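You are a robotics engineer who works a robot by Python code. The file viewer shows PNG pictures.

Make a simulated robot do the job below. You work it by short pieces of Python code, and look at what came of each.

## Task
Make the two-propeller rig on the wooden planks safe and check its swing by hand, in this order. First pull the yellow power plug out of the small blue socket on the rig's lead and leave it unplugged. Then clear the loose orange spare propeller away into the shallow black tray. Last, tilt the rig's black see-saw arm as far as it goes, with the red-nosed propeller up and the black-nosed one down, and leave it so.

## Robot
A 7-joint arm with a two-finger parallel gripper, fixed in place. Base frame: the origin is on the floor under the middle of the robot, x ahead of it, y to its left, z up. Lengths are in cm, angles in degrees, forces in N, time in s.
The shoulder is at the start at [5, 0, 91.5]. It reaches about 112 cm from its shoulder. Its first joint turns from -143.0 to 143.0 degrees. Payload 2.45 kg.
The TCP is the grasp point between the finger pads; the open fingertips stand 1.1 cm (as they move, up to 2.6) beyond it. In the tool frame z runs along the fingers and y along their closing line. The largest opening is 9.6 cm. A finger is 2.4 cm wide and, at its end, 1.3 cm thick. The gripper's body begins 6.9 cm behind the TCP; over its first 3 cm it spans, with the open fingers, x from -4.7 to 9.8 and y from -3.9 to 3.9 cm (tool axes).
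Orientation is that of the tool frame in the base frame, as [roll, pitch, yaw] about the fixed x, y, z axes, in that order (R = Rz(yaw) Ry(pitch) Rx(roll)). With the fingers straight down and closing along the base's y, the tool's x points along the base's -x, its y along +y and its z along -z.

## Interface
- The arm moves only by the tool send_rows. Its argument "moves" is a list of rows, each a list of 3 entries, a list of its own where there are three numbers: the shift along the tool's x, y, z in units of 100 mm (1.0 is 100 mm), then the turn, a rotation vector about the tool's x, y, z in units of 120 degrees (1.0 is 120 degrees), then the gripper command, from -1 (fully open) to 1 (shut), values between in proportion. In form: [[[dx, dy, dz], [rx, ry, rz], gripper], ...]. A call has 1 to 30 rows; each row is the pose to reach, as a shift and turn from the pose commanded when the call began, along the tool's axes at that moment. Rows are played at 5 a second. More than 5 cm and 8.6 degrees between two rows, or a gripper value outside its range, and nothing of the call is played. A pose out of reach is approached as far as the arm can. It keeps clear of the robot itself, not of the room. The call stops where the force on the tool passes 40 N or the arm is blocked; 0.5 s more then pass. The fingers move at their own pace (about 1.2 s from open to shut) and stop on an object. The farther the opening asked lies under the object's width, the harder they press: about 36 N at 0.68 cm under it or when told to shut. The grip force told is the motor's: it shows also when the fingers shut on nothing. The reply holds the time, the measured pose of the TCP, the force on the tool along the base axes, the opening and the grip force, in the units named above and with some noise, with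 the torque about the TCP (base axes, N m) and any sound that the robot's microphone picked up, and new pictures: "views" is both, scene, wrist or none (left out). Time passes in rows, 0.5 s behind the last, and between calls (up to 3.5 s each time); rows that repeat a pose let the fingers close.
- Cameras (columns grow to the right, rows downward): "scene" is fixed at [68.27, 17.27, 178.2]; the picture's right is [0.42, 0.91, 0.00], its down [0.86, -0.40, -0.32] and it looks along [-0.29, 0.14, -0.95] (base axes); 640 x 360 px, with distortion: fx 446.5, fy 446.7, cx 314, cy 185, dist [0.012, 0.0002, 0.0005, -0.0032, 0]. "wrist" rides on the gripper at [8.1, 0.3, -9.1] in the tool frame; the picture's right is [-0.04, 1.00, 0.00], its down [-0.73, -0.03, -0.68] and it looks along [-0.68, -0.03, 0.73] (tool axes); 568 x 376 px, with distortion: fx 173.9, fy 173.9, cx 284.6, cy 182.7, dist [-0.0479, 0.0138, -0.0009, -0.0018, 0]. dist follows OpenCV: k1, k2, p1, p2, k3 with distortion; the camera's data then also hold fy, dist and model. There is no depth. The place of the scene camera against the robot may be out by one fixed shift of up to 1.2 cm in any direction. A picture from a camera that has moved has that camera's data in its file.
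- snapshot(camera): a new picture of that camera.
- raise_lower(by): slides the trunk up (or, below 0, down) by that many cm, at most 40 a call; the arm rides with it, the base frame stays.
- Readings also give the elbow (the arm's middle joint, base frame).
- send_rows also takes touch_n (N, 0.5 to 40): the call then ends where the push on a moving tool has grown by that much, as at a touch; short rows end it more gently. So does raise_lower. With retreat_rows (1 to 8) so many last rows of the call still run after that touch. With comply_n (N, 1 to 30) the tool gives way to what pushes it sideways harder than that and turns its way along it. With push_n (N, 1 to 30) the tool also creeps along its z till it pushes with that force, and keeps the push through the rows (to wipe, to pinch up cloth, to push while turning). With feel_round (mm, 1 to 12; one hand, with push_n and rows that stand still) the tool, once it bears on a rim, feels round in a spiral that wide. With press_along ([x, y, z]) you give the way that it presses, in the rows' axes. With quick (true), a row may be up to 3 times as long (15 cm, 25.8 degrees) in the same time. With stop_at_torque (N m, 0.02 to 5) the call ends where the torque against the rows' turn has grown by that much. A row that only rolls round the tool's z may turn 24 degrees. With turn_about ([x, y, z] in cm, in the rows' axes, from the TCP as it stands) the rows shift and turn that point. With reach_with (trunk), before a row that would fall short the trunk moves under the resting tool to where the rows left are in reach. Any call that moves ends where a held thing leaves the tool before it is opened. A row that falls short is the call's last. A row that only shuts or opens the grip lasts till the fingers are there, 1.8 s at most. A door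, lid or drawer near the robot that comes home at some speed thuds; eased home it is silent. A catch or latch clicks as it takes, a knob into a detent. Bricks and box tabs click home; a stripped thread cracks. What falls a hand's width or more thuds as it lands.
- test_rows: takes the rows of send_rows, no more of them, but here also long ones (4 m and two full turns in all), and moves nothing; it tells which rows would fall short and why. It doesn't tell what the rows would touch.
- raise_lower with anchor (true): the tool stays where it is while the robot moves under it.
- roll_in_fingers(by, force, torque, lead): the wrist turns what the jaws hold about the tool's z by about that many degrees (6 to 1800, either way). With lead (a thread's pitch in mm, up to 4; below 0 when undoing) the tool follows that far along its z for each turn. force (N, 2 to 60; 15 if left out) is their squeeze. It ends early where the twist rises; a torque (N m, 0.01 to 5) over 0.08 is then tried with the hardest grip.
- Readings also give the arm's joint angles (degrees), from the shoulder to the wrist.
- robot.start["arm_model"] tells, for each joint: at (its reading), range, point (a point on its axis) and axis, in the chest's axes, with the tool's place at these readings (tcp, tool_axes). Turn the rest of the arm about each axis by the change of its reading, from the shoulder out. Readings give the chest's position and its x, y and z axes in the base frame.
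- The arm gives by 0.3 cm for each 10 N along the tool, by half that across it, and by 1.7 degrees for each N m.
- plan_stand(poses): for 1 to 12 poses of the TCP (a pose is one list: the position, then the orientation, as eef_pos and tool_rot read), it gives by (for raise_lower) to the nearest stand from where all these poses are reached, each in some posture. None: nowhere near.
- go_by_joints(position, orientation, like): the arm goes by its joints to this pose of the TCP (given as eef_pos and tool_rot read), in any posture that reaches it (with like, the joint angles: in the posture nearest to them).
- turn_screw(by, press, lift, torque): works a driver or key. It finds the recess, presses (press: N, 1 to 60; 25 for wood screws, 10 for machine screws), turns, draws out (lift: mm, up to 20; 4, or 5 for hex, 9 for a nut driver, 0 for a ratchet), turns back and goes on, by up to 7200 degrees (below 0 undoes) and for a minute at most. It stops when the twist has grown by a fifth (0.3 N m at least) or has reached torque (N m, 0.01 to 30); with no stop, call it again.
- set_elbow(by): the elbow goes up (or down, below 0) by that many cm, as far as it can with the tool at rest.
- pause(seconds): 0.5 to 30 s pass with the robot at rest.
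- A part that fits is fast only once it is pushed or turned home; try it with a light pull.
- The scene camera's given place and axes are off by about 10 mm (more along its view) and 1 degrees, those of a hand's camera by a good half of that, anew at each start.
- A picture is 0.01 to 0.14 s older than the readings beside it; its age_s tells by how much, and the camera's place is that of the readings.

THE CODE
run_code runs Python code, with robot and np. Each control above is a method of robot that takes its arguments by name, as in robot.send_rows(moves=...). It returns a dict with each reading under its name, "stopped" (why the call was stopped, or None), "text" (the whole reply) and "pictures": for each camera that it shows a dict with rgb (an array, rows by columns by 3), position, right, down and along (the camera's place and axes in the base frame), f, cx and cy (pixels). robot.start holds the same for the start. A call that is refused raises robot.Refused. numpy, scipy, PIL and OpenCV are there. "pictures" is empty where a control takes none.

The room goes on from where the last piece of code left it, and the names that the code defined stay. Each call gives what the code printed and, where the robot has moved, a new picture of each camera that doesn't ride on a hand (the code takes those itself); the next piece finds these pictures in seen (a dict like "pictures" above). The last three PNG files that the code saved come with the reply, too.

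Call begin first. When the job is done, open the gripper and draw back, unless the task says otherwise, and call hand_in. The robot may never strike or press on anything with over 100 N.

Request:
begin()

```text
The code runs in /workdir/runs/start0.
time_s: 0.0
eef_pos: [27.04, 41.5, 115.19]
tool_rot: [-179.9, 0.0, 180.0]
contact_force: [-0.8, 0.1, 0.8]
wrist_torque: [-0.03, -0.03, 0.02]
finger_gap: 9.61
grasp_force: 0.1
joint angles: [-69.8, 5.5, 5.4, 18.1, -10.4, 30.3, 66.6]
elbow: [17.71, 20.75, 145.49]
trunk travel left (down, up): [-57.5, 6.5]
chest position: [0.06, -0.02, 99.96]
chest axes: [[1.0, 0.0, 0.0], [0.0, 1.0, -0.0002], [0.0, 0.0002, 1.0]]
at 0 s; pictures: scene
```

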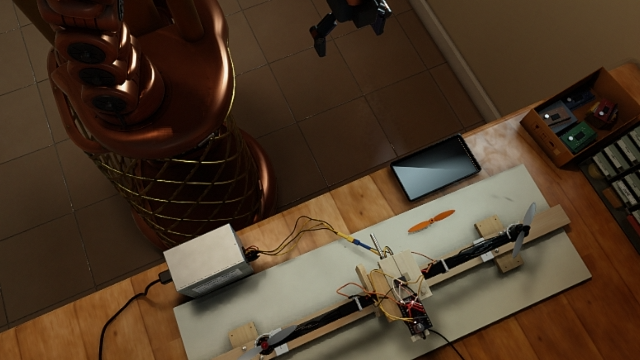

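```python
import numpy as np, cv2
from PIL import Image
print(robot.start.keys())
print(robot.start['arm_model'])
s=robot.snapshot(camera='scene'); w=robot.snapshot(camera='wrist')
print(s['text']); 
for k,v in s['pictures'].items(): print(k,{a:b for a,b in v.items() if a!='rgb'})
for k,v in w['pictures'].items(): print(k,{a:b for a,b in v.items() if a!='rgb'})
im=s['pictures']['scene']['rgb']
Image.fromarray(im).resize((1920,1080),Image.LANCZOS).save('s.png')
Image.fromarray(im[170:360,220:600]).resize((1900,950),Image.LANCZOS).save('s2.png')
Image.fromarray(w['pictures']['wrist']['rgb']).resize((1136,752),Image.LANCZOS).save('w.png')
```

```text
dict_keys(['stopped', 'text', 'time_s', 'eef_pos', 'tool_rot', 'contact_force', 'wrist_torque', 'finger_gap', 'grasp_force', 'joint angles', 'elbow', 'trunk travel left (down, up)', 'chest position', 'chest axes', 'pictures', 'arm_model'])
{'at': [-69.8, 5.47, 5.4, 18.12, -10.35, 30.27, 66.57], 'range': [[-141.0, 141.0], [-24.0, 37.0], [-36.0, 36.0], [-17.0, 37.0], [-164.0, 164.0], [-39.0, 39.0], [-172.0, 172.0]], 'point': [[5.0, -0.02, -8.49], [5.69, 1.84, 13.79], [7.66, 5.3, 27.13], [17.95, 20.61, 45.69], [20.72, 27.0, 45.79], [26.99, 41.47, 36.44], [26.99, 41.47, 30.44]], 'axis': [[0.0, 0.0002, -1.0], [-2.8155, 1.0359, 0.0003], [0.6625, 1.8007, -0.5646], [-3.6143, 1.5554, 0.7197], [0.3977, 0.9174, 0.0144], [-2.7525, 1.1931, 0.0006], [0.0, 0.0005, -1.0]], 'slides': [False, False, False, False, False, False, False], 'tcp': [26.99, 41.48, 15.28], 'tool_axes': [[-1.0, 0.0001, 0.0], [0.0001, 1.0, 0.0005], [0.0, 0.0005, -1.0]]}
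taken
scene {'position': array([ 68.27,  17.27, 178.2 ]), 'right': array([0.4242, 0.9056, 0.    ]), 'down': array([ 0.8568, -0.4013, -0.3238]), 'along': array([-0.2932,  0.1374, -0.9461]), 'f': 446.5, 'cx': 314.0, 'cy': 185.0, 'fy': 446.7, 'dist': array([ 0.012 ,  0.0002,  0.0005, -0.0032,  0.    ]), 'model': 'radial', 'age_s': 0.026}
wrist {'position': array([ 18.99,  41.94, 124.28]), 'right': array([4.010e-02, 9.992e-01, 3.000e-04]), 'down': array([ 0.7333, -0.0296,  0.6793]), 'along': array([ 0.6787, -0.027 , -0.7338]), 'f': 173.9, 'cx': 284.6, 'cy': 182.7, 'fy': 173.9, 'dist': array([-0.0479,  0.0138, -0.0009, -0.0018,  0.    ]), 'model': 'radial', 'age_s': 0.043}
at 0 s; pictures: s.png, s2.png, w.png
```

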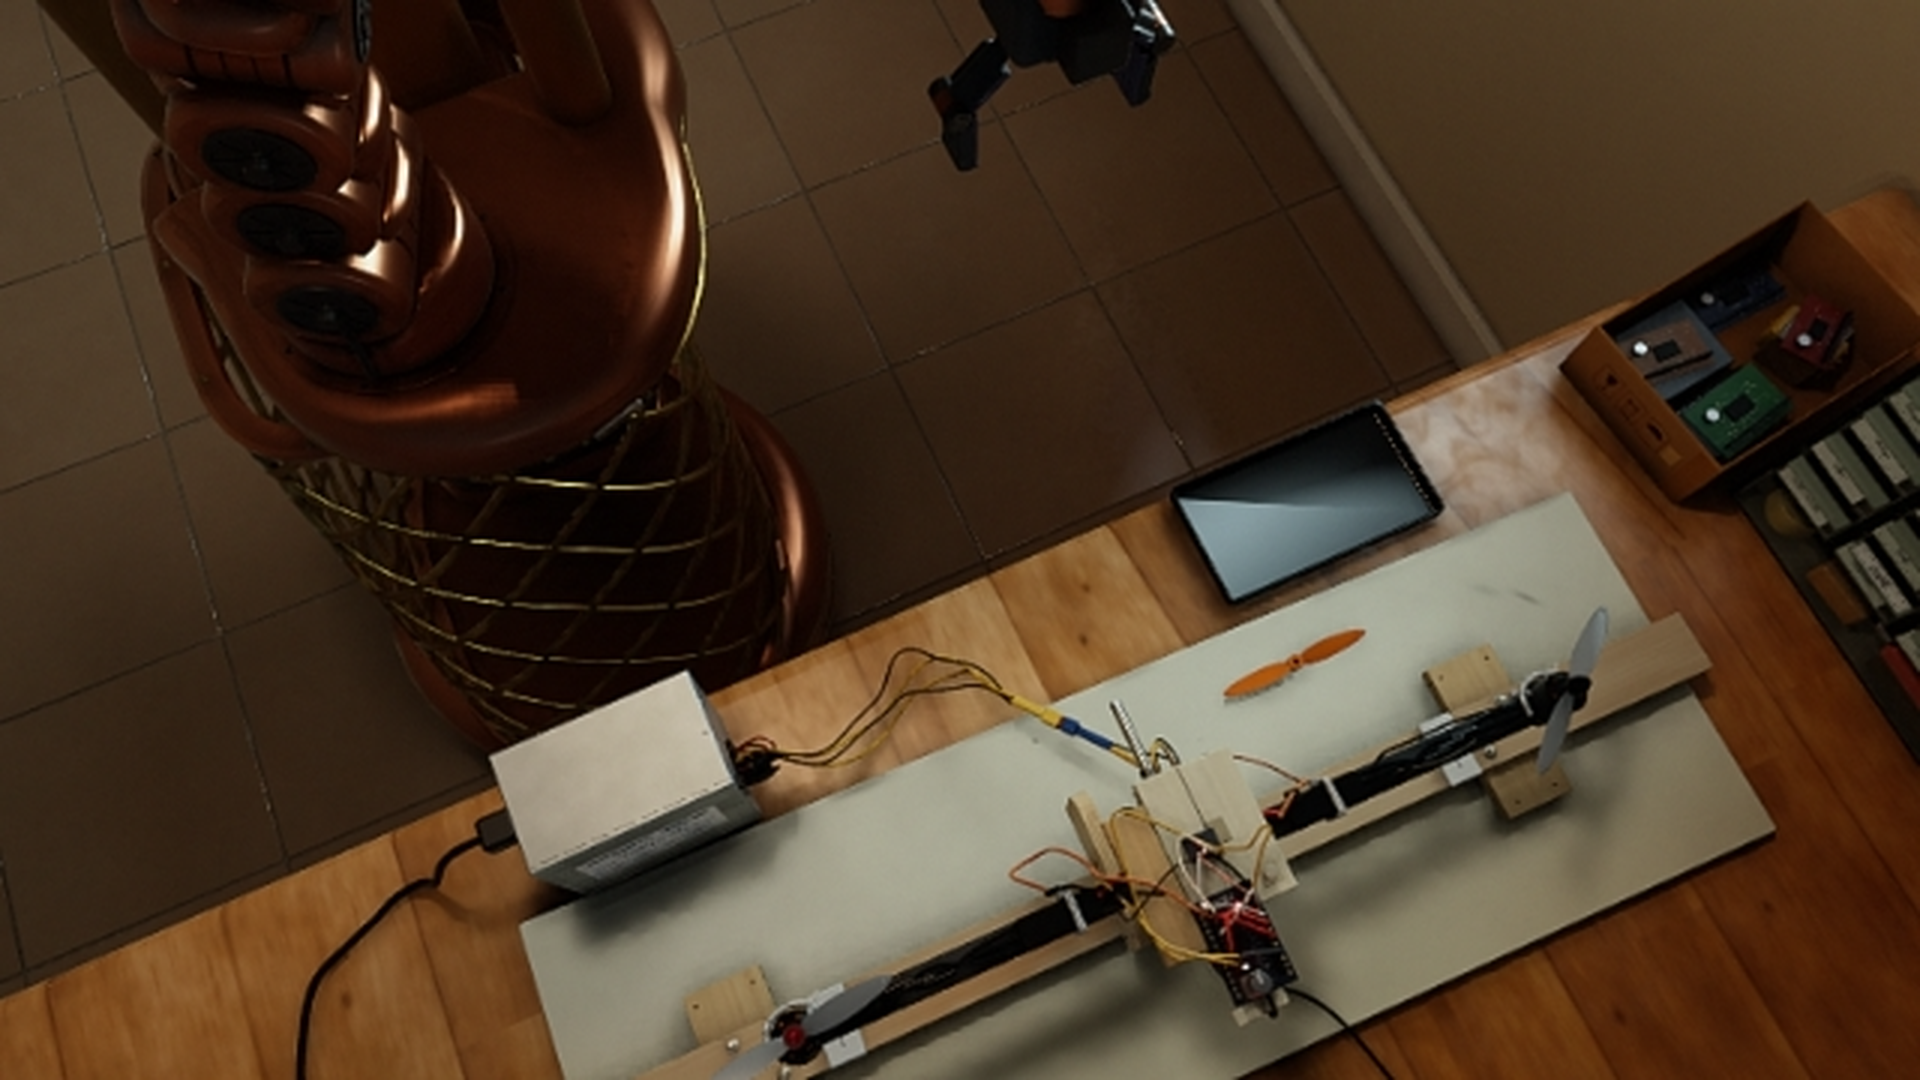

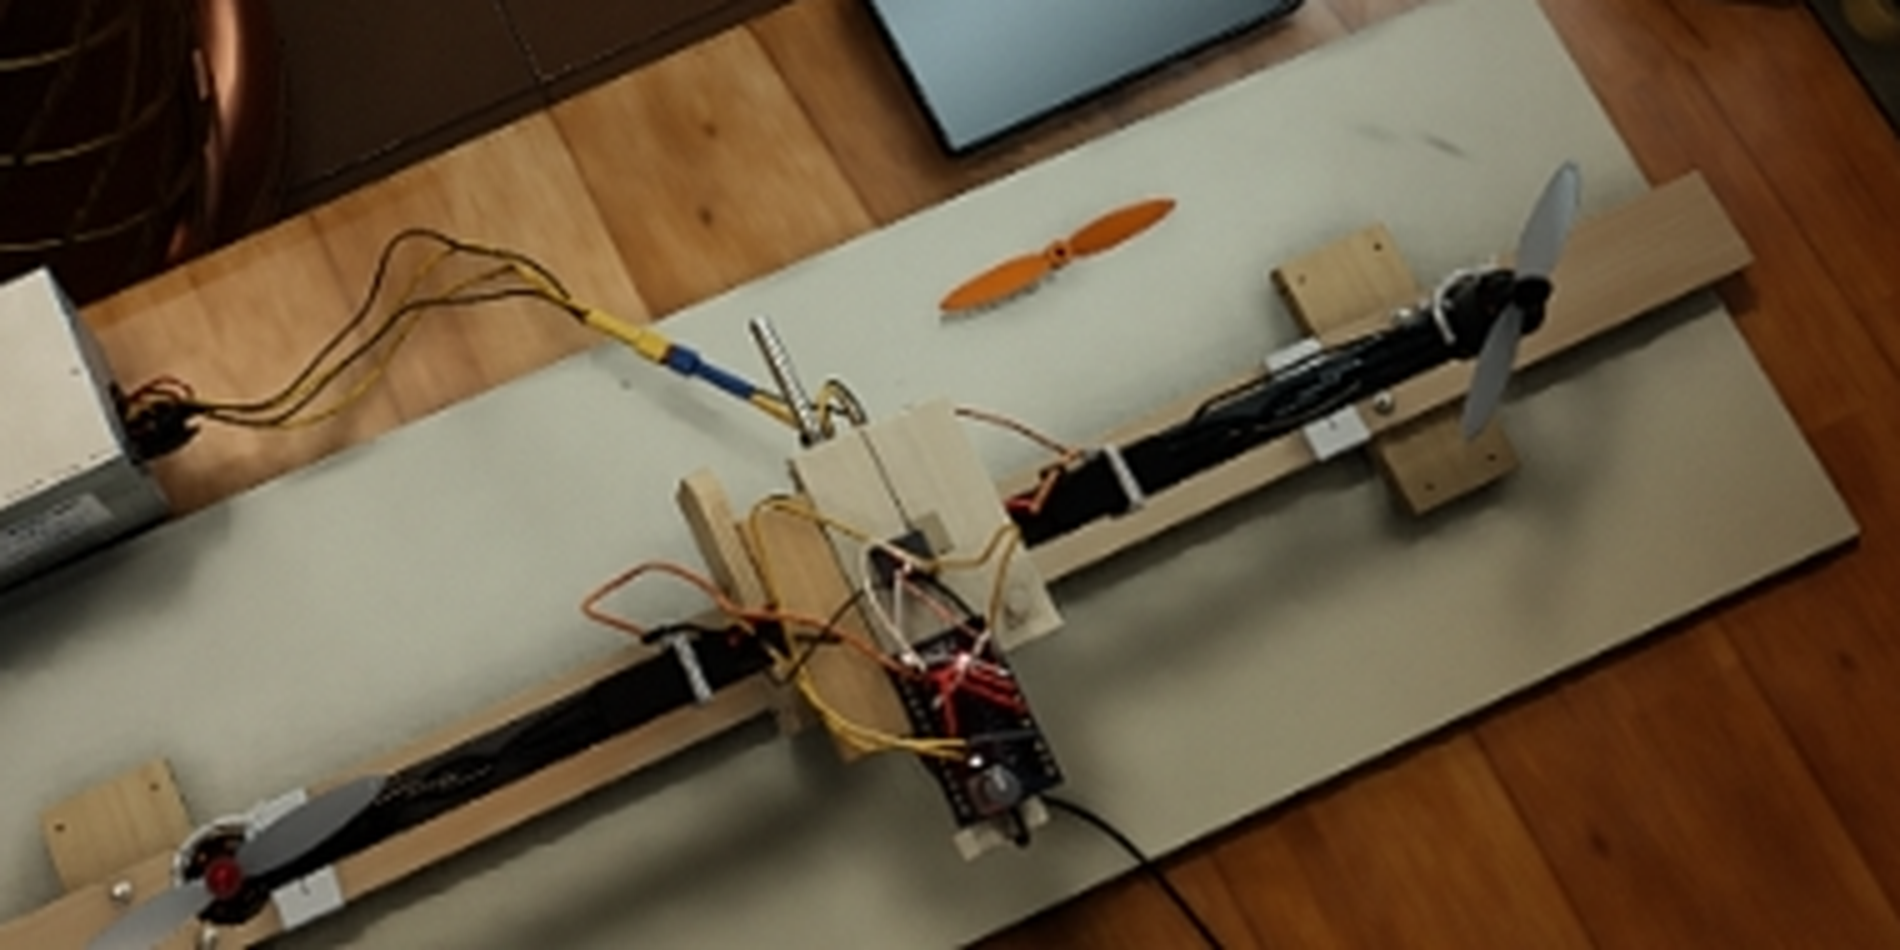

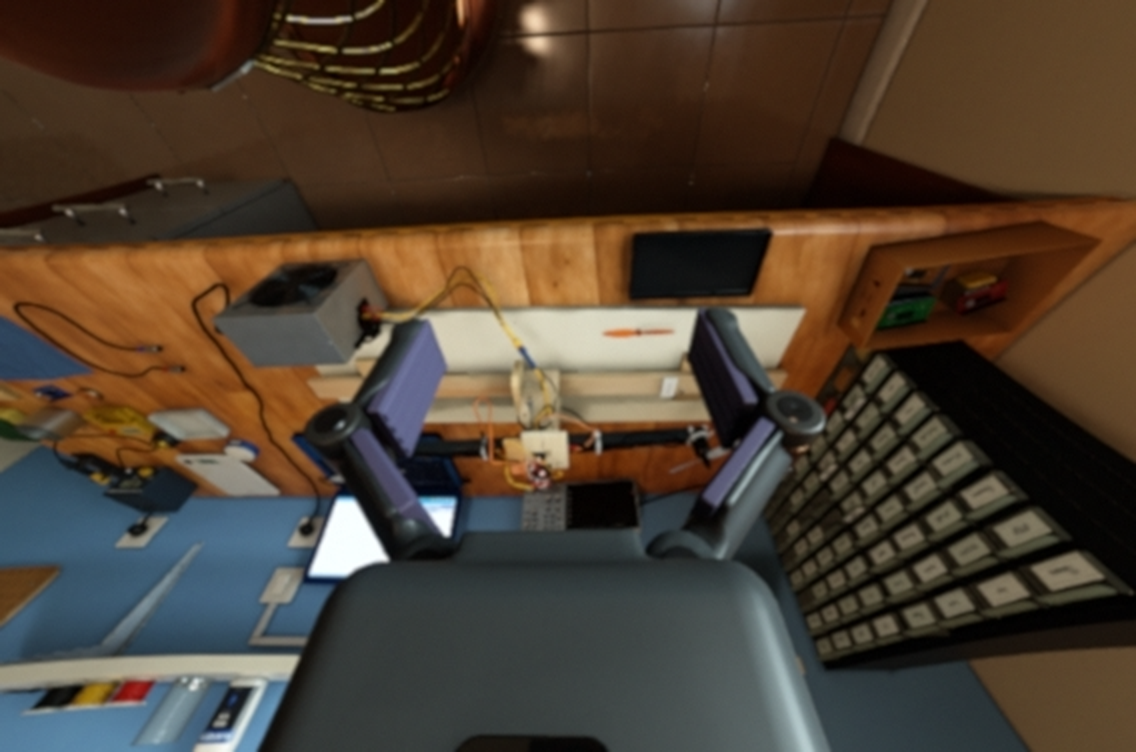

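```python
from scipy.spatial.transform import Rotation as Rot
np.set_printoptions(precision=2,suppress=True)
def K(p): return np.array([[p['f'],0,p['cx']],[0,p.get('fy',p['f']),p['cy']],[0,0,1.]])
def ray(p,uv):
    n=cv2.undistortPoints(np.array([[uv]],float),K(p),np.array(p['dist'],float)).ravel()
    d=n[0]*p['right']+n[1]*p['down']+p['along']; return np.array(p['position'],float),d/np.linalg.norm(d)
def proj(p,X):
    X=np.atleast_2d(np.array(X,float))-p['position']
    c=np.stack([X@p['right'],X@p['down'],X@p['along']],1)
    uv,_=cv2.projectPoints(c,np.zeros(3),np.zeros(3),K(p),np.array(p['dist'],float)); return uv.reshape(-1,2)
def onz(p,uv,z):
    o,d=ray(p,uv); return o+d*(z-o[2])/d[2]
def tri(obs):
    A=np.zeros((3,3));b=np.zeros(3);R=[]
    for p,uv in obs:
        o,d=ray(p,uv);M=np.eye(3)-np.outer(d,d);A+=M;b+=M@o;R.append((o,M))
    X=np.linalg.solve(A,b); return X,np.array([np.linalg.norm(M@(X-o)) for o,M in R])
S0=s['pictures']['scene'];W0=w['pictures']['wrist']
for n,a,b in [('hub',(432,220.5),(319,166.5)),('junction',(353.7,240.7),(260.5,174.5)),('tray c1',(390.5,164),(316,116)),('tray c2',(460,133),(385.5,114.5)),('tray c3',(481,170),(376,147.5)),('tray c4',(410,201),(314.5,149.5)),('board corner',(523,164),(402.5,154)),('blacknose',(526,229),(357,227)),('psu',(229,223.5),(167,143))]:
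    print(n,*tri([(S0,a),(W0,b)]))
def crop(p,box,name,k=None,grid=True,gamma=1.0):
    x0,y0,x1,y1=box; im=p['rgb'][y0:y1,x0:x1]
    if k is None: k=max(1,int(min(1400/(x1-x0),1000/(y1-y0))))
    im=cv2.resize(im,None,fx=k,fy=k,interpolation=cv2.INTER_CUBIC)
    if gamma!=1: im=(255*(im/255.)**gamma).astype(np.uint8)
    im=np.ascontiguousarray(im)
    if grid:
        st=10 if k>=6 else 20 if k>=3 else 50
        for x in range((x0//st+1)*st,x1,st):
            X=int((x-x0+.5)*k); cv2.line(im,(X,0),(X,10),(0,255,255),1); cv2.putText(im,str(x),(X-12,22),0,.4,(0,255,255),1)
        for y in range((y0//st+1)*st,y1,st):
            Y=int((y-y0+.5)*k); cv2.line(im,(0,Y),(10,Y),(0,255,255),1); cv2.putText(im,str(y),(12,Y+4),0,.4,(0,255,255),1)
    Image.fromarray(im).save(name); return k
crop(W0,(180,110,400,260),'w.png')
```

```text
hub [56.39 52.93 76.31] [0.51 0.51]
junction [53.79 33.27 82.69] [0.27 0.27]
tray c1 [39.21 51.01 74.91] [0.82 0.82]
tray c2 [39.36 71.45 74.38] [0.69 0.69]
tray c3 [50.25 71.32 74.69] [0.19 0.19]
tray c4 [49.87 50.89 75.59] [0.44 0.44]
board corner [53.32 81.77 74.42] [0.24 0.24]
blacknose [67.64 63.14 93.55] [0.1 0.1]
psu [39.84 10.86 85.4 ] [0.23 0.23]
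at 0 s; pictures: w.png
```

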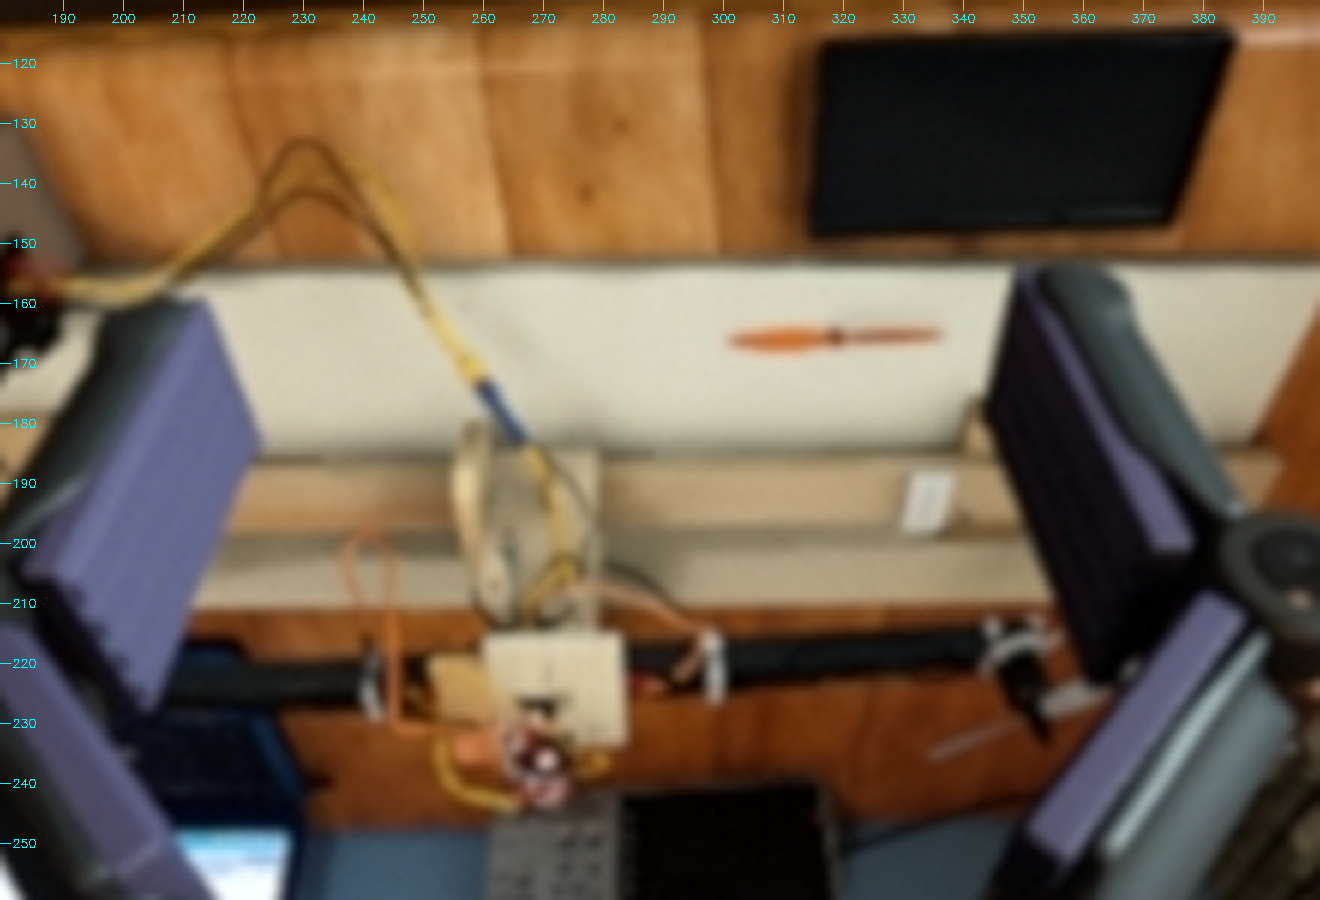

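```python
class St: pass
st=St(); st.g=-1.0; st.last=robot.start
def upd(r): st.last=r; return r
def pose(r=None):
    r=r or st.last
    return np.array(r['eef_pos'],float),Rot.from_euler('xyz',r['tool_rot'],degrees=True)
def rep(r):
    print('t',r['time_s'],'pos',r['eef_pos'],'rot',r['tool_rot'],'F',r['contact_force'],'T',r['wrist_torque'],'gap',r['finger_gap'],'gf',r['grasp_force'],'stop',r['stopped'])
    print('   J',r['joint angles'],'elbow',r['elbow'],'trunk',r['trunk travel left (down, up)'])
    ex=[l for l in r['text'].split('\n') if not any(l.startswith(k) for k in ['time_s','eef_pos','tool_rot','contact_force','wrist_torque','finger_gap','grasp_force','joint angles','elbow','trunk travel','chest '])]
    if ex: print('   ',' | '.join(ex))
def mkrows(P,R=None,g=None,step=2.5,astep=6,hold=0,frm=None):
    p0,R0=frm or pose()
    if R is None: R=R0
    if g is None: g=st.g
    d=R0.inv().apply(np.array(P,float)-p0); rv=(R0.inv()*R).as_rotvec(degrees=True)
    n=max(1,int(np.ceil(max(np.linalg.norm(d)/step,np.linalg.norm(rv)/astep))))
    rows=[[list(d*i/n/10),list(rv*i/n/120),float(g)] for i in range(1,n+1)]
    rows+= [rows[-1]]*hold
    return rows
def go(P,R=None,g=None,step=2.5,astep=6,hold=0,quiet=False,**kw):
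    if g is not None: st.g=g
    if R is None: R=pose()[1]
    while True:
        rows=mkrows(P,R,None,step,astep,hold)
        r=upd(robot.send_rows(moves=rows[:30],**kw))
        if len(rows)<=30 or r['stopped'] or len(rows)-hold<=30: break
    if not quiet: rep(r)
    return r
def test(P,R=None,frm=None):
    r=robot.test_rows(moves=mkrows(P,R,None,5,8)[:30]); print(r['text'])
def down(yaw=0,tilt=0,roll=0):
    # yaw 0: camera on robot side. tilt>0: fingers lean forward (away from camera side)
    return Rot.from_euler('z',yaw,degrees=True)*Rot.from_euler('x',roll,degrees=True)*Rot.from_euler('y',-tilt,degrees=True)*Rot.from_matrix(np.diag([-1.,1,-1]))
def wr():
    return robot.snapshot(camera='wrist')['pictures']['wrist']
def sc():
    return robot.snapshot(camera='scene')['pictures']['scene']
print(down(0,20).as_matrix())
test([42,33,100],down())
r=go([42,33,100],down(),hold=2)
W1=wr(); crop(W1,(0,0,568,376),'w.png',k=2)
crop(W1,(200,80,380,260),'w2.png')
```

```text
[[-0.94  0.    0.34]
 [ 0.    1.    0.  ]
 [-0.34  0.   -0.94]]
every row is in reach
t 2.5 pos [41.89, 33.01, 99.97] rot [-179.9, -0.1, 180.0] F [0.4, -0.5, 1.1] T [0.0, 0.01, -0.01] gap 9.61 gf 0.1 stop None
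   J [-52.1, 8.1, 10.8, 22.6, -21.6, 21.8, 52.3] elbow [30.05, 17.45, 138.07] trunk [-57.5, 6.5]
    mean force: [0.17, -0.01, 0.02] | joints allow a turn about the tool's z of: [140.0, -230.0]
at 3 s; pictures: scene, w.png, w2.png
```

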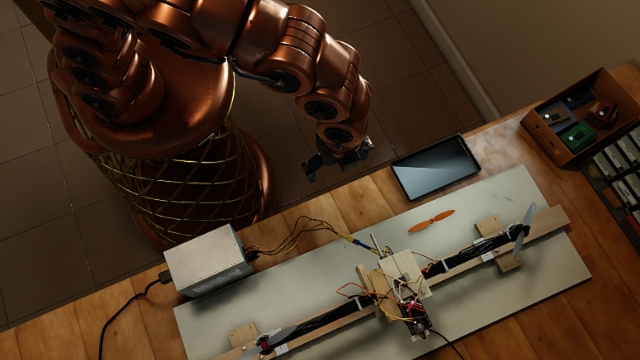

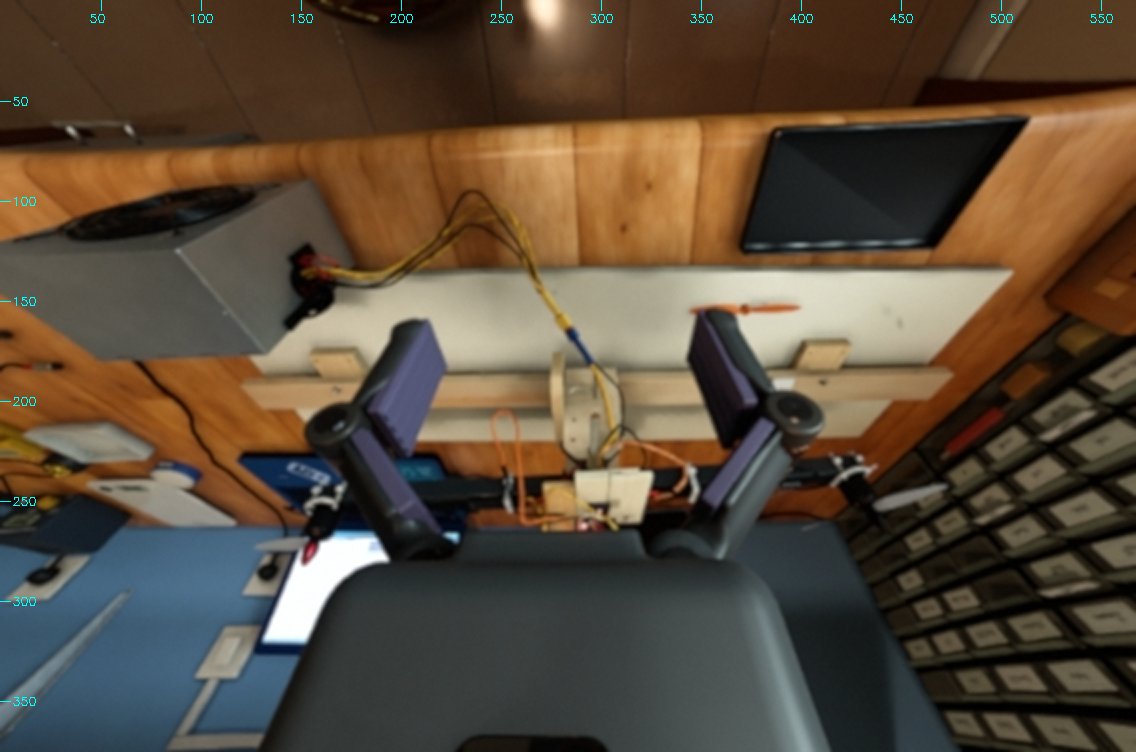

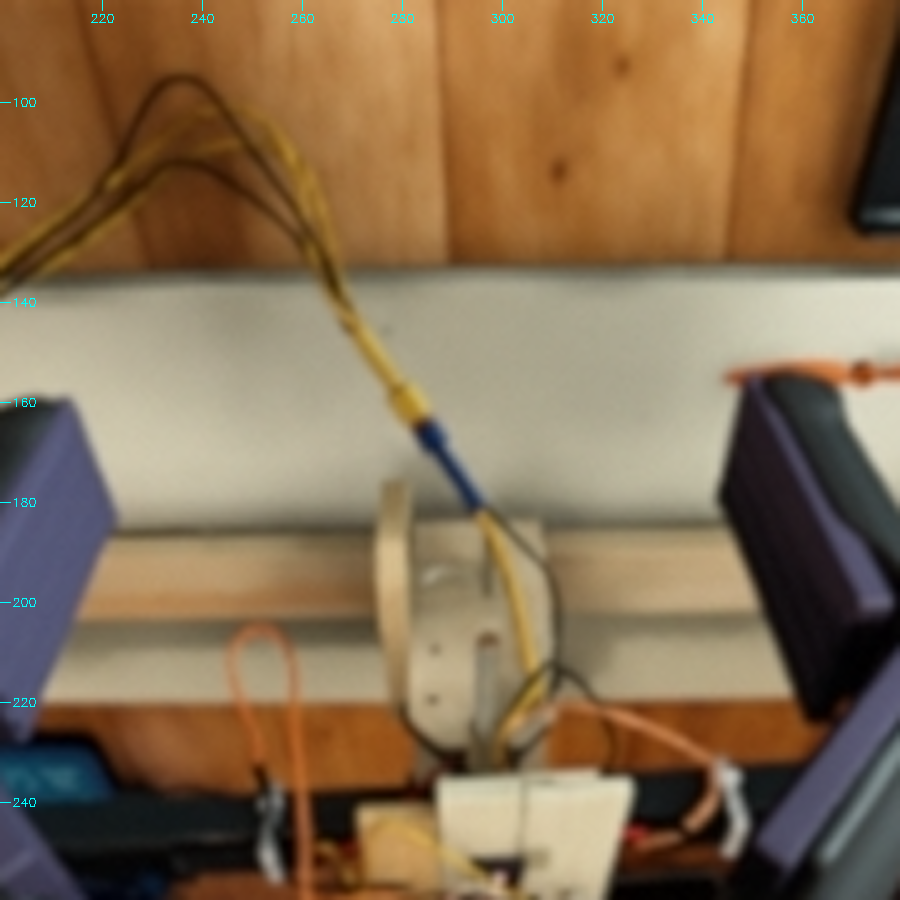

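```python
r=go([45,41,96],down(-35),hold=2)
W2=wr(); crop(W2,(170,70,410,270),'w1.png')
r=go([46,24,97],down(35),hold=2)
W3=wr(); crop(W3,(170,70,410,270),'w2.png')
crop(S0,(320,210,420,280),'s.png')
```

```text
t 4.3 pos [45.02, 41.12, 96.1] rot [179.7, -0.2, 144.7] F [-0.6, 0.2, 0.4] T [0.06, -0.02, -0.03] gap 9.61 gf 0.0 stop None
   J [-54.0, 13.1, 7.4, 18.2, -12.0, 22.4, 84.5] elbow [32.43, 25.98, 133.87] trunk [-57.5, 6.5]
    mean force: [0.19, 0.38, -0.1] | joints allow a turn about the tool's z of: [90.0, -260.0]
t 7.2 pos [46.11, 23.9, 96.95] rot [-180.0, 0.0, -144.5] F [-0.2, 0.0, 0.5] T [-0.01, -0.02, 0.0] gap 9.61 gf 0.1 stop None
   J [-44.7, 7.2, 17.5, 24.4, -37.2, 20.7, 14.2] elbow [33.87, 9.76, 135.86] trunk [-57.5, 6.5]
    mean force: [-0.09, -0.44, -0.63] | joints allow a turn about the tool's z of: [200.0, -190.0]
at 7 s; pictures: scene, w1.png, w2.png, s.png
```

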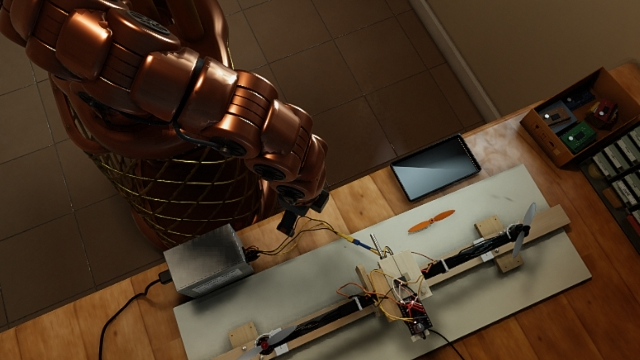

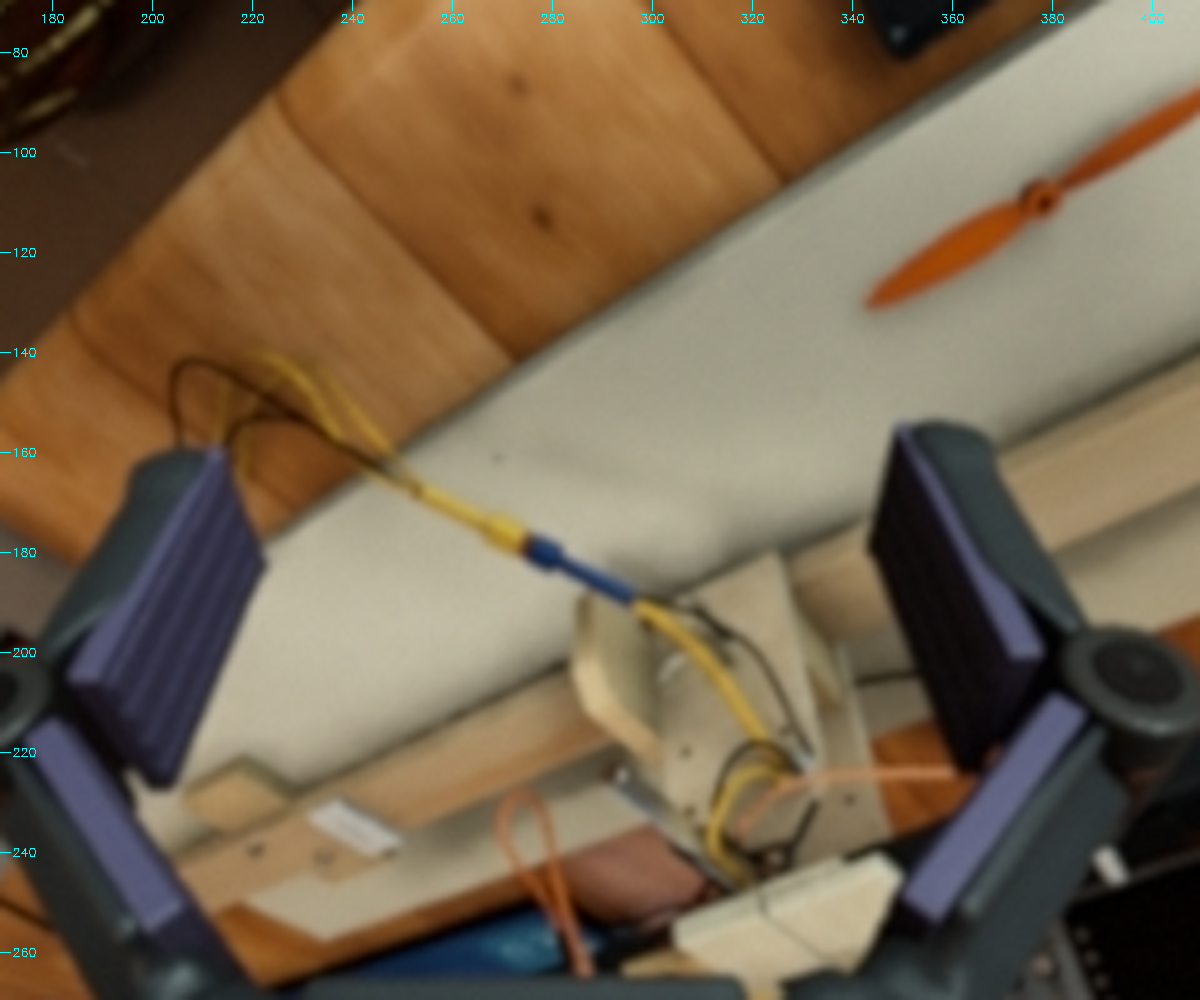

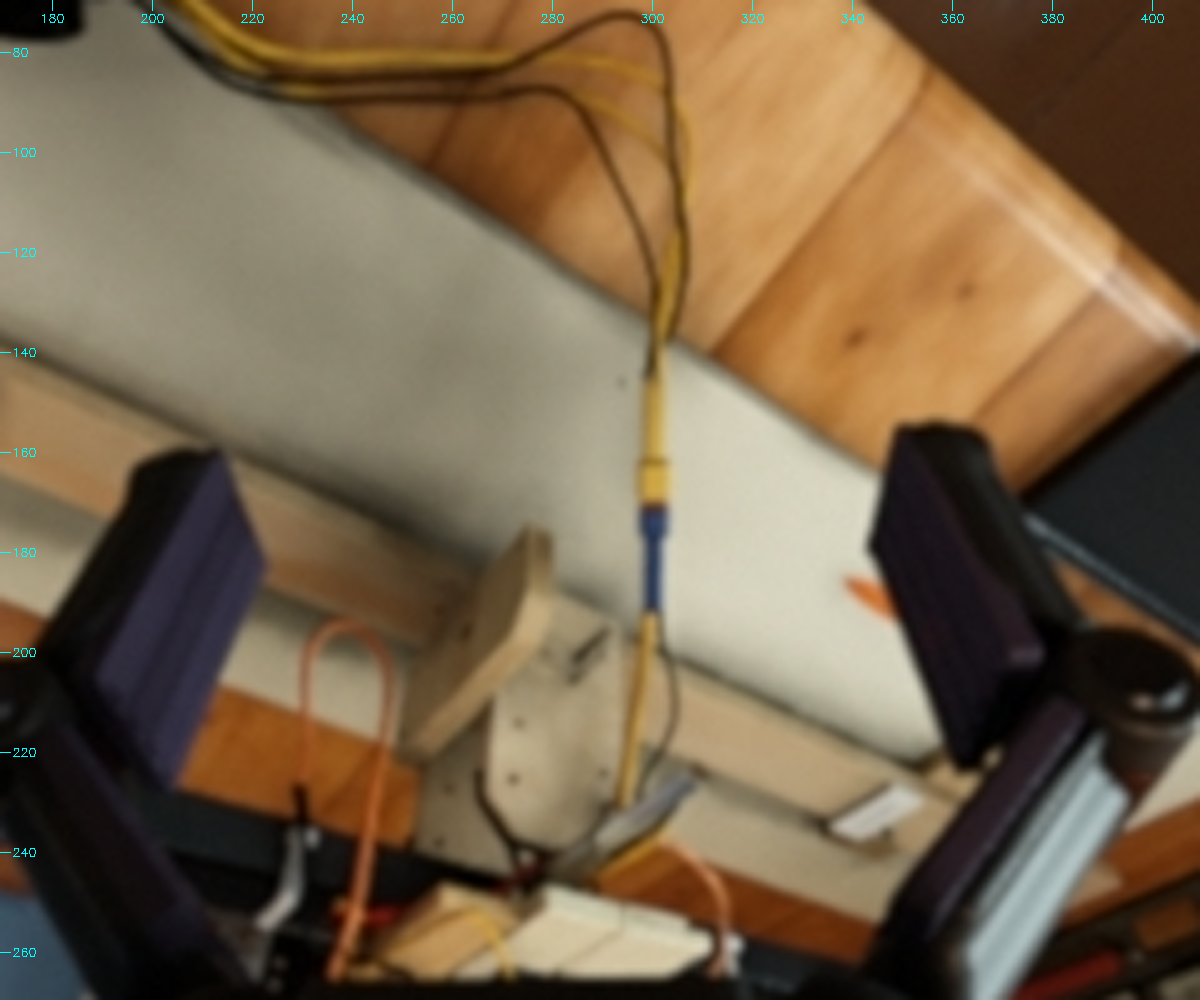

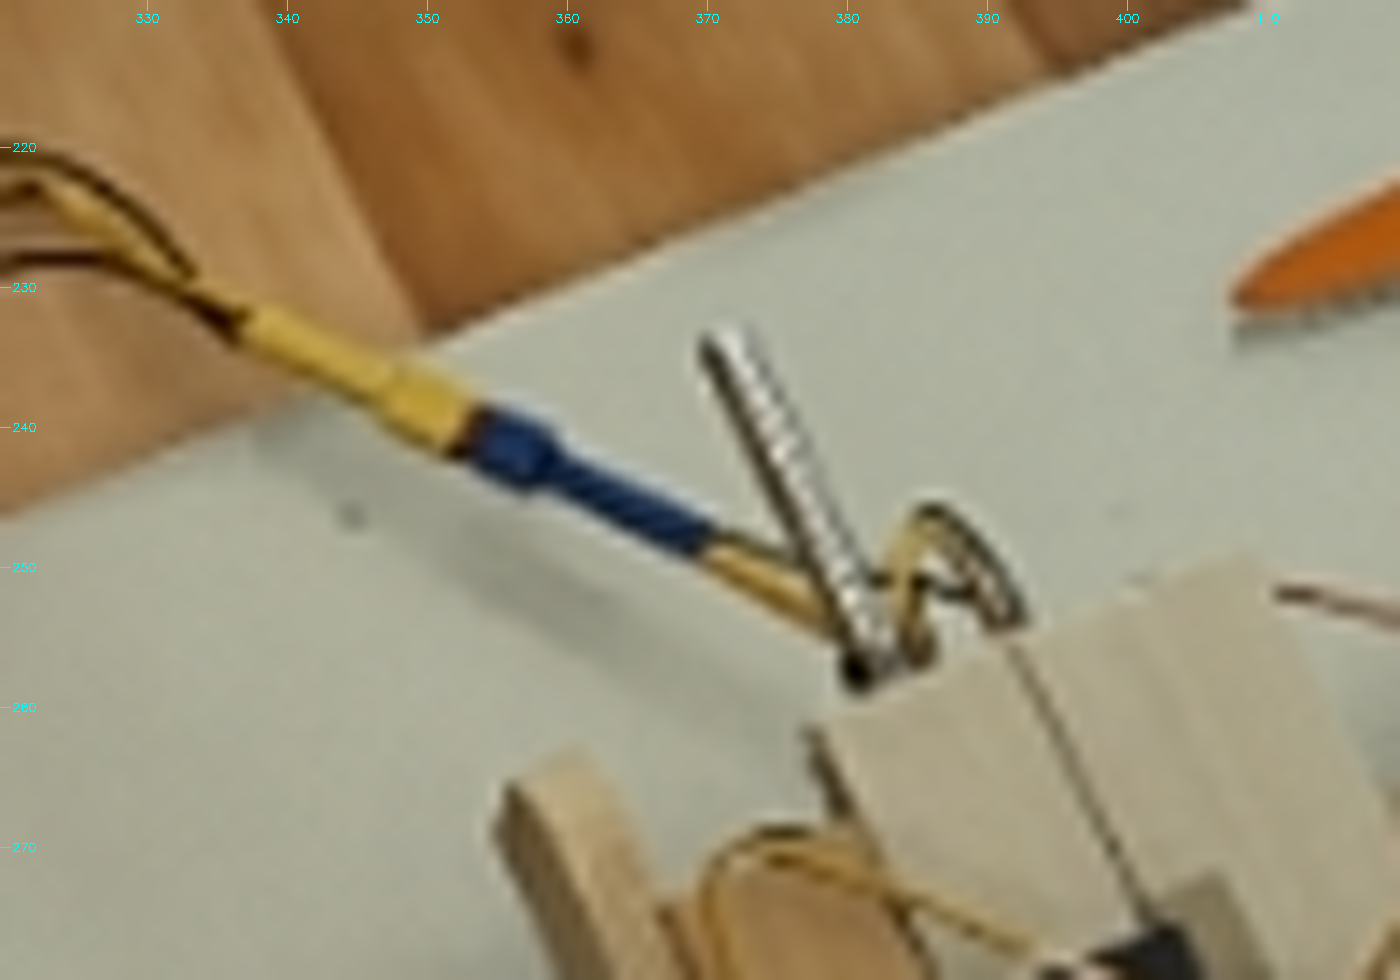

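```python
pts={
'junction':[(W1,(283.7,164.0)),(W2,(274.7,178.2)),(W3,(300.2,170.7))],
'blue_end':[(W1,(295.5,181.2)),(W2,(296.3,189.5)),(W3,(300.0,192.0))],
'yel_end':[(W1,(269.2,143.8)),(W2,(253,167.5)),(W3,(300.0,144.8))],
'yel_shoulder':[(W1,(279,157.5)),(W2,(267.2,174.2)),(W3,(300.2,162.3))],
'axletip':[(W1,(297,207.5)),(W2,(292.5,224.5)),(W3,(308,225))],
'knot1':[(W1,(311.2,113.8)),(W2,(278,113)),(W3,(340.3,137))],
'knot2':[(W1,(324,92.7)),(W2,(273,86.3)),(W3,(362.5,127.5))],
'speck':[(W2,(268.8,161.2)),(W3,(293.8,146))],
'hub':[(W1,(372,154.2)),(W2,(378,109.5))],
'tipL':[(W1,(345,155)),(W2,(342.5,130.5)),(W3,(338.5,185))],
}
scp={'junction':(353,240.3),'blue_end':(370,248.5),'yel_end':(336.5,232.5),'axletip':(371.5,233.3),'knot1':(360.6,212.3),'speck':(344.5,246.3),'tipL':(407.5,231)}
X={}
for n,o in pts.items():
    X[n],e=tri(o); print(n,X[n],e, (proj(S0,X[n])[0]-scp[n]) if n in scp else '')
d=X['yel_end']-X['blue_end']; print(d,np.linalg.norm(d),d/np.linalg.norm(d), np.degrees(np.arctan2(-d[1],-d[0])))
```

```text
junction [54.03 32.37 82.1 ] [0.15 0.03 0.16] [-3.95  3.81]
blue_end [57.3  34.59 83.59] [0.18 0.1  0.09] [-4.29  3.58]
yel_end [50.65 29.9  80.37] [0.28 0.12 0.17] [-4.74  4.22]
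yel_shoulder [52.89 31.55 81.51] [0.16 0.05 0.17] 
axletip [55.88 34.43 91.5 ] [0.23 0.08 0.15] [-5.4   5.34]
knot1 [47.49 38.14 74.35] [0.13 0.09 0.05] [-4.61  3.73]
knot2 [43.6  40.26 74.41] [0.13 0.11 0.04] 
speck [53.58 30.91 76.13] [0.02 0.02] [-3.96  3.87]
hub [56.68 52.4  75.89] [0.2 0.2] 
tipL [56.34 45.94 76.26] [0.15 0.18 0.07] [-3.79  2.5 ]
[-6.65 -4.69 -3.21] 8.746261121468097 [-0.76 -0.54 -0.37] 35.218494467456175
at 7 s; pictures: none, as the robot has not moved
```

```python
u=-d/np.linalg.norm(d)
Rg=down(35.2,21.5)
print(Rg.as_matrix(),u)
Pg=X['junction']-1.6*u
pre=Pg-7*Rg.as_matrix()[:,2]
print(Pg,pre)
test(pre,Rg)
r=go(pre,Rg,g=0.0,step=1.5,astep=4,hold=3)
W4=wr(); crop(W4,(0,0,568,376),'w1.png',k=2); crop(W4,(220,80,350,230),'w2.png')
for n in ['junction','blue_end','yel_end','yel_shoulder','axletip']: print(n,proj(W4,X[n]))
```

```text
[[-0.76 -0.58  0.3 ]
 [-0.54  0.82  0.21]
 [-0.37  0.   -0.93]] [0.76 0.54 0.37]
[52.82 31.51 81.51] [50.72 30.03 88.03]
every row is in reach
t 9.5 pos [50.73, 30.04, 88.23] rot [-179.7, 21.3, -144.7] F [0.0, -0.6, -0.6] T [-0.02, 0.0, 0.03] gap 4.75 gf 0.0 stop None
   J [-36.4, 10.4, 6.4, 29.1, -40.0, 4.4, 30.0] elbow [34.66, 16.19, 130.93] trunk [-57.5, 6.5]
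    mean force: [0.12, 0.01, -0.04] | joints allow a turn about the tool's z of: [220.0, -220.0]
junction [[285.77 145.64]]
blue_end [[286.35 175.63]]
yel_end [[283.2  100.82]]
yel_shoulder [[285.19 132.16]]
axletip [[294.13 241.57]]
at 10 s; pictures: scene, w1.png, w2.png
```

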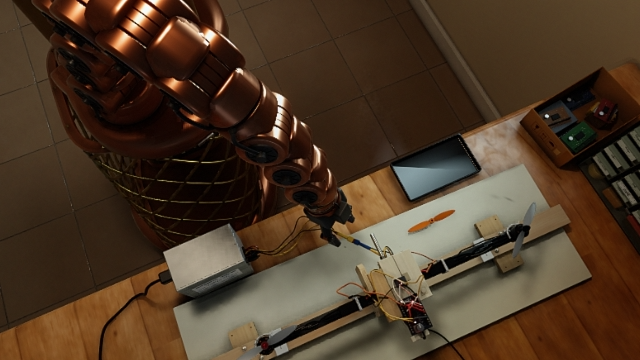

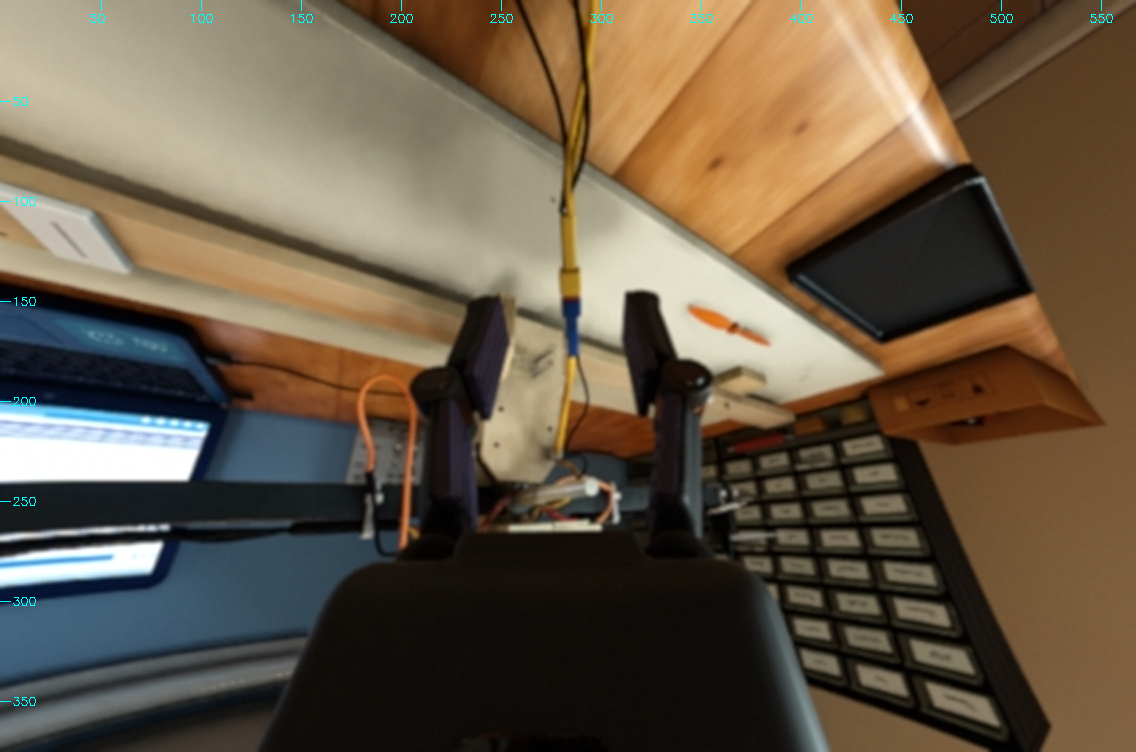

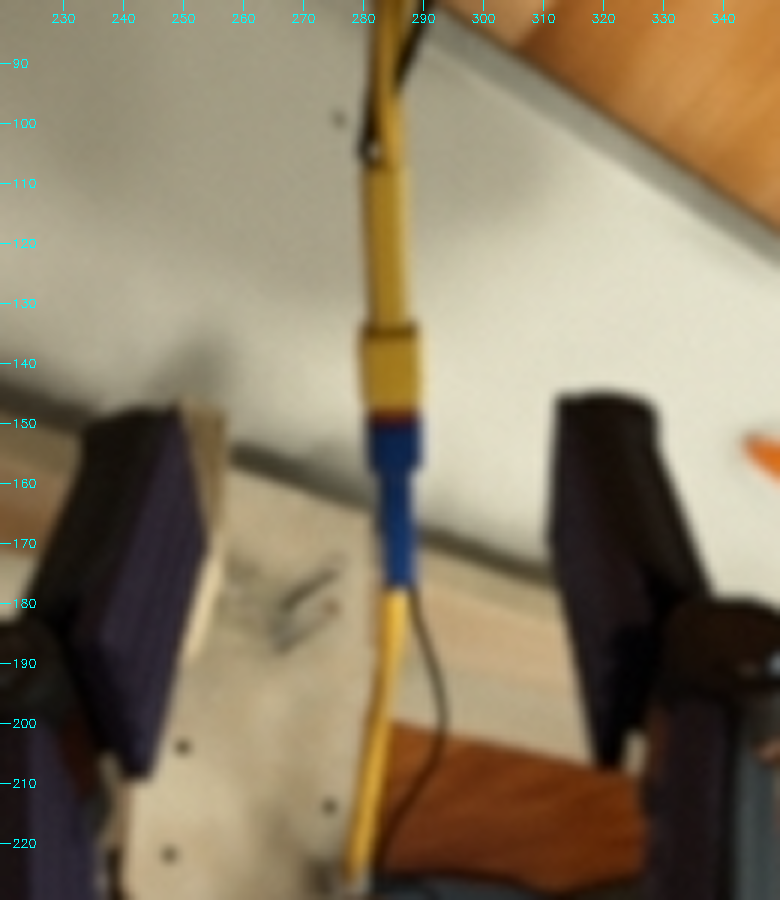

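```python
from scipy.optimize import least_squares
pts['junction'].append((W4,(285,148.7))); pts['blue_end'].append((W4,(285.8,177.7))); pts['yel_end'].append((W4,(283.5,107))); pts['yel_shoulder'].append((W4,(284.3,133.8)))
pts['speck'].append((W4,(275.8,99.2)))
crop(W4,(330,40,530,200),'w1.png')
crop(W0,(240,90,400,200),'w2.png')
# tool pose from camera pose
def camR(p): return np.stack([p['right'],p['down'],p['along']],1)
p4,R4=pose()
Rc=R4.as_matrix().T@camR(W4); tc=R4.inv().apply(W4['position']-p4); print(Rc,tc)
for x in (1.2,-1.2):
  for y in (-2.375,0,2.375):
    print(x,y,[proj(W4,p4+R4.apply([x,y,z]))[0] for z in (1.1,2,2.3,2.6)])
```

```text
[[-0.04 -0.73 -0.68]
 [ 1.   -0.03 -0.03]
 [ 0.   -0.68  0.73]] [ 8.07  0.3  -8.98]
1.2 -2.375 [array([250.36, 157.88]), array([252.15, 150.87]), array([252.7, 148.7]), array([253.24, 146.6 ])]
1.2 0 [array([284.32, 156.76]), array([284.34, 149.77]), array([284.35, 147.6 ]), array([284.35, 145.51])]
1.2 2.375 [array([318.57, 155.71]), array([316.79, 148.75]), array([316.24, 146.6 ]), array([315.71, 144.51])]
-1.2 -2.375 [array([255.58, 183.01]), array([256.92, 175.63]), array([257.34, 173.31]), array([257.74, 171.07])]
-1.2 0 [array([285.56, 182.16]), array([285.52, 174.78]), array([285.51, 172.47]), array([285.5 , 170.22])]
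-1.2 2.375 [array([315.76, 181.3 ]), array([314.33, 173.94]), array([313.88, 171.63]), array([313.45, 169.4 ])]
at 10 s; pictures: w1.png, w2.png
```

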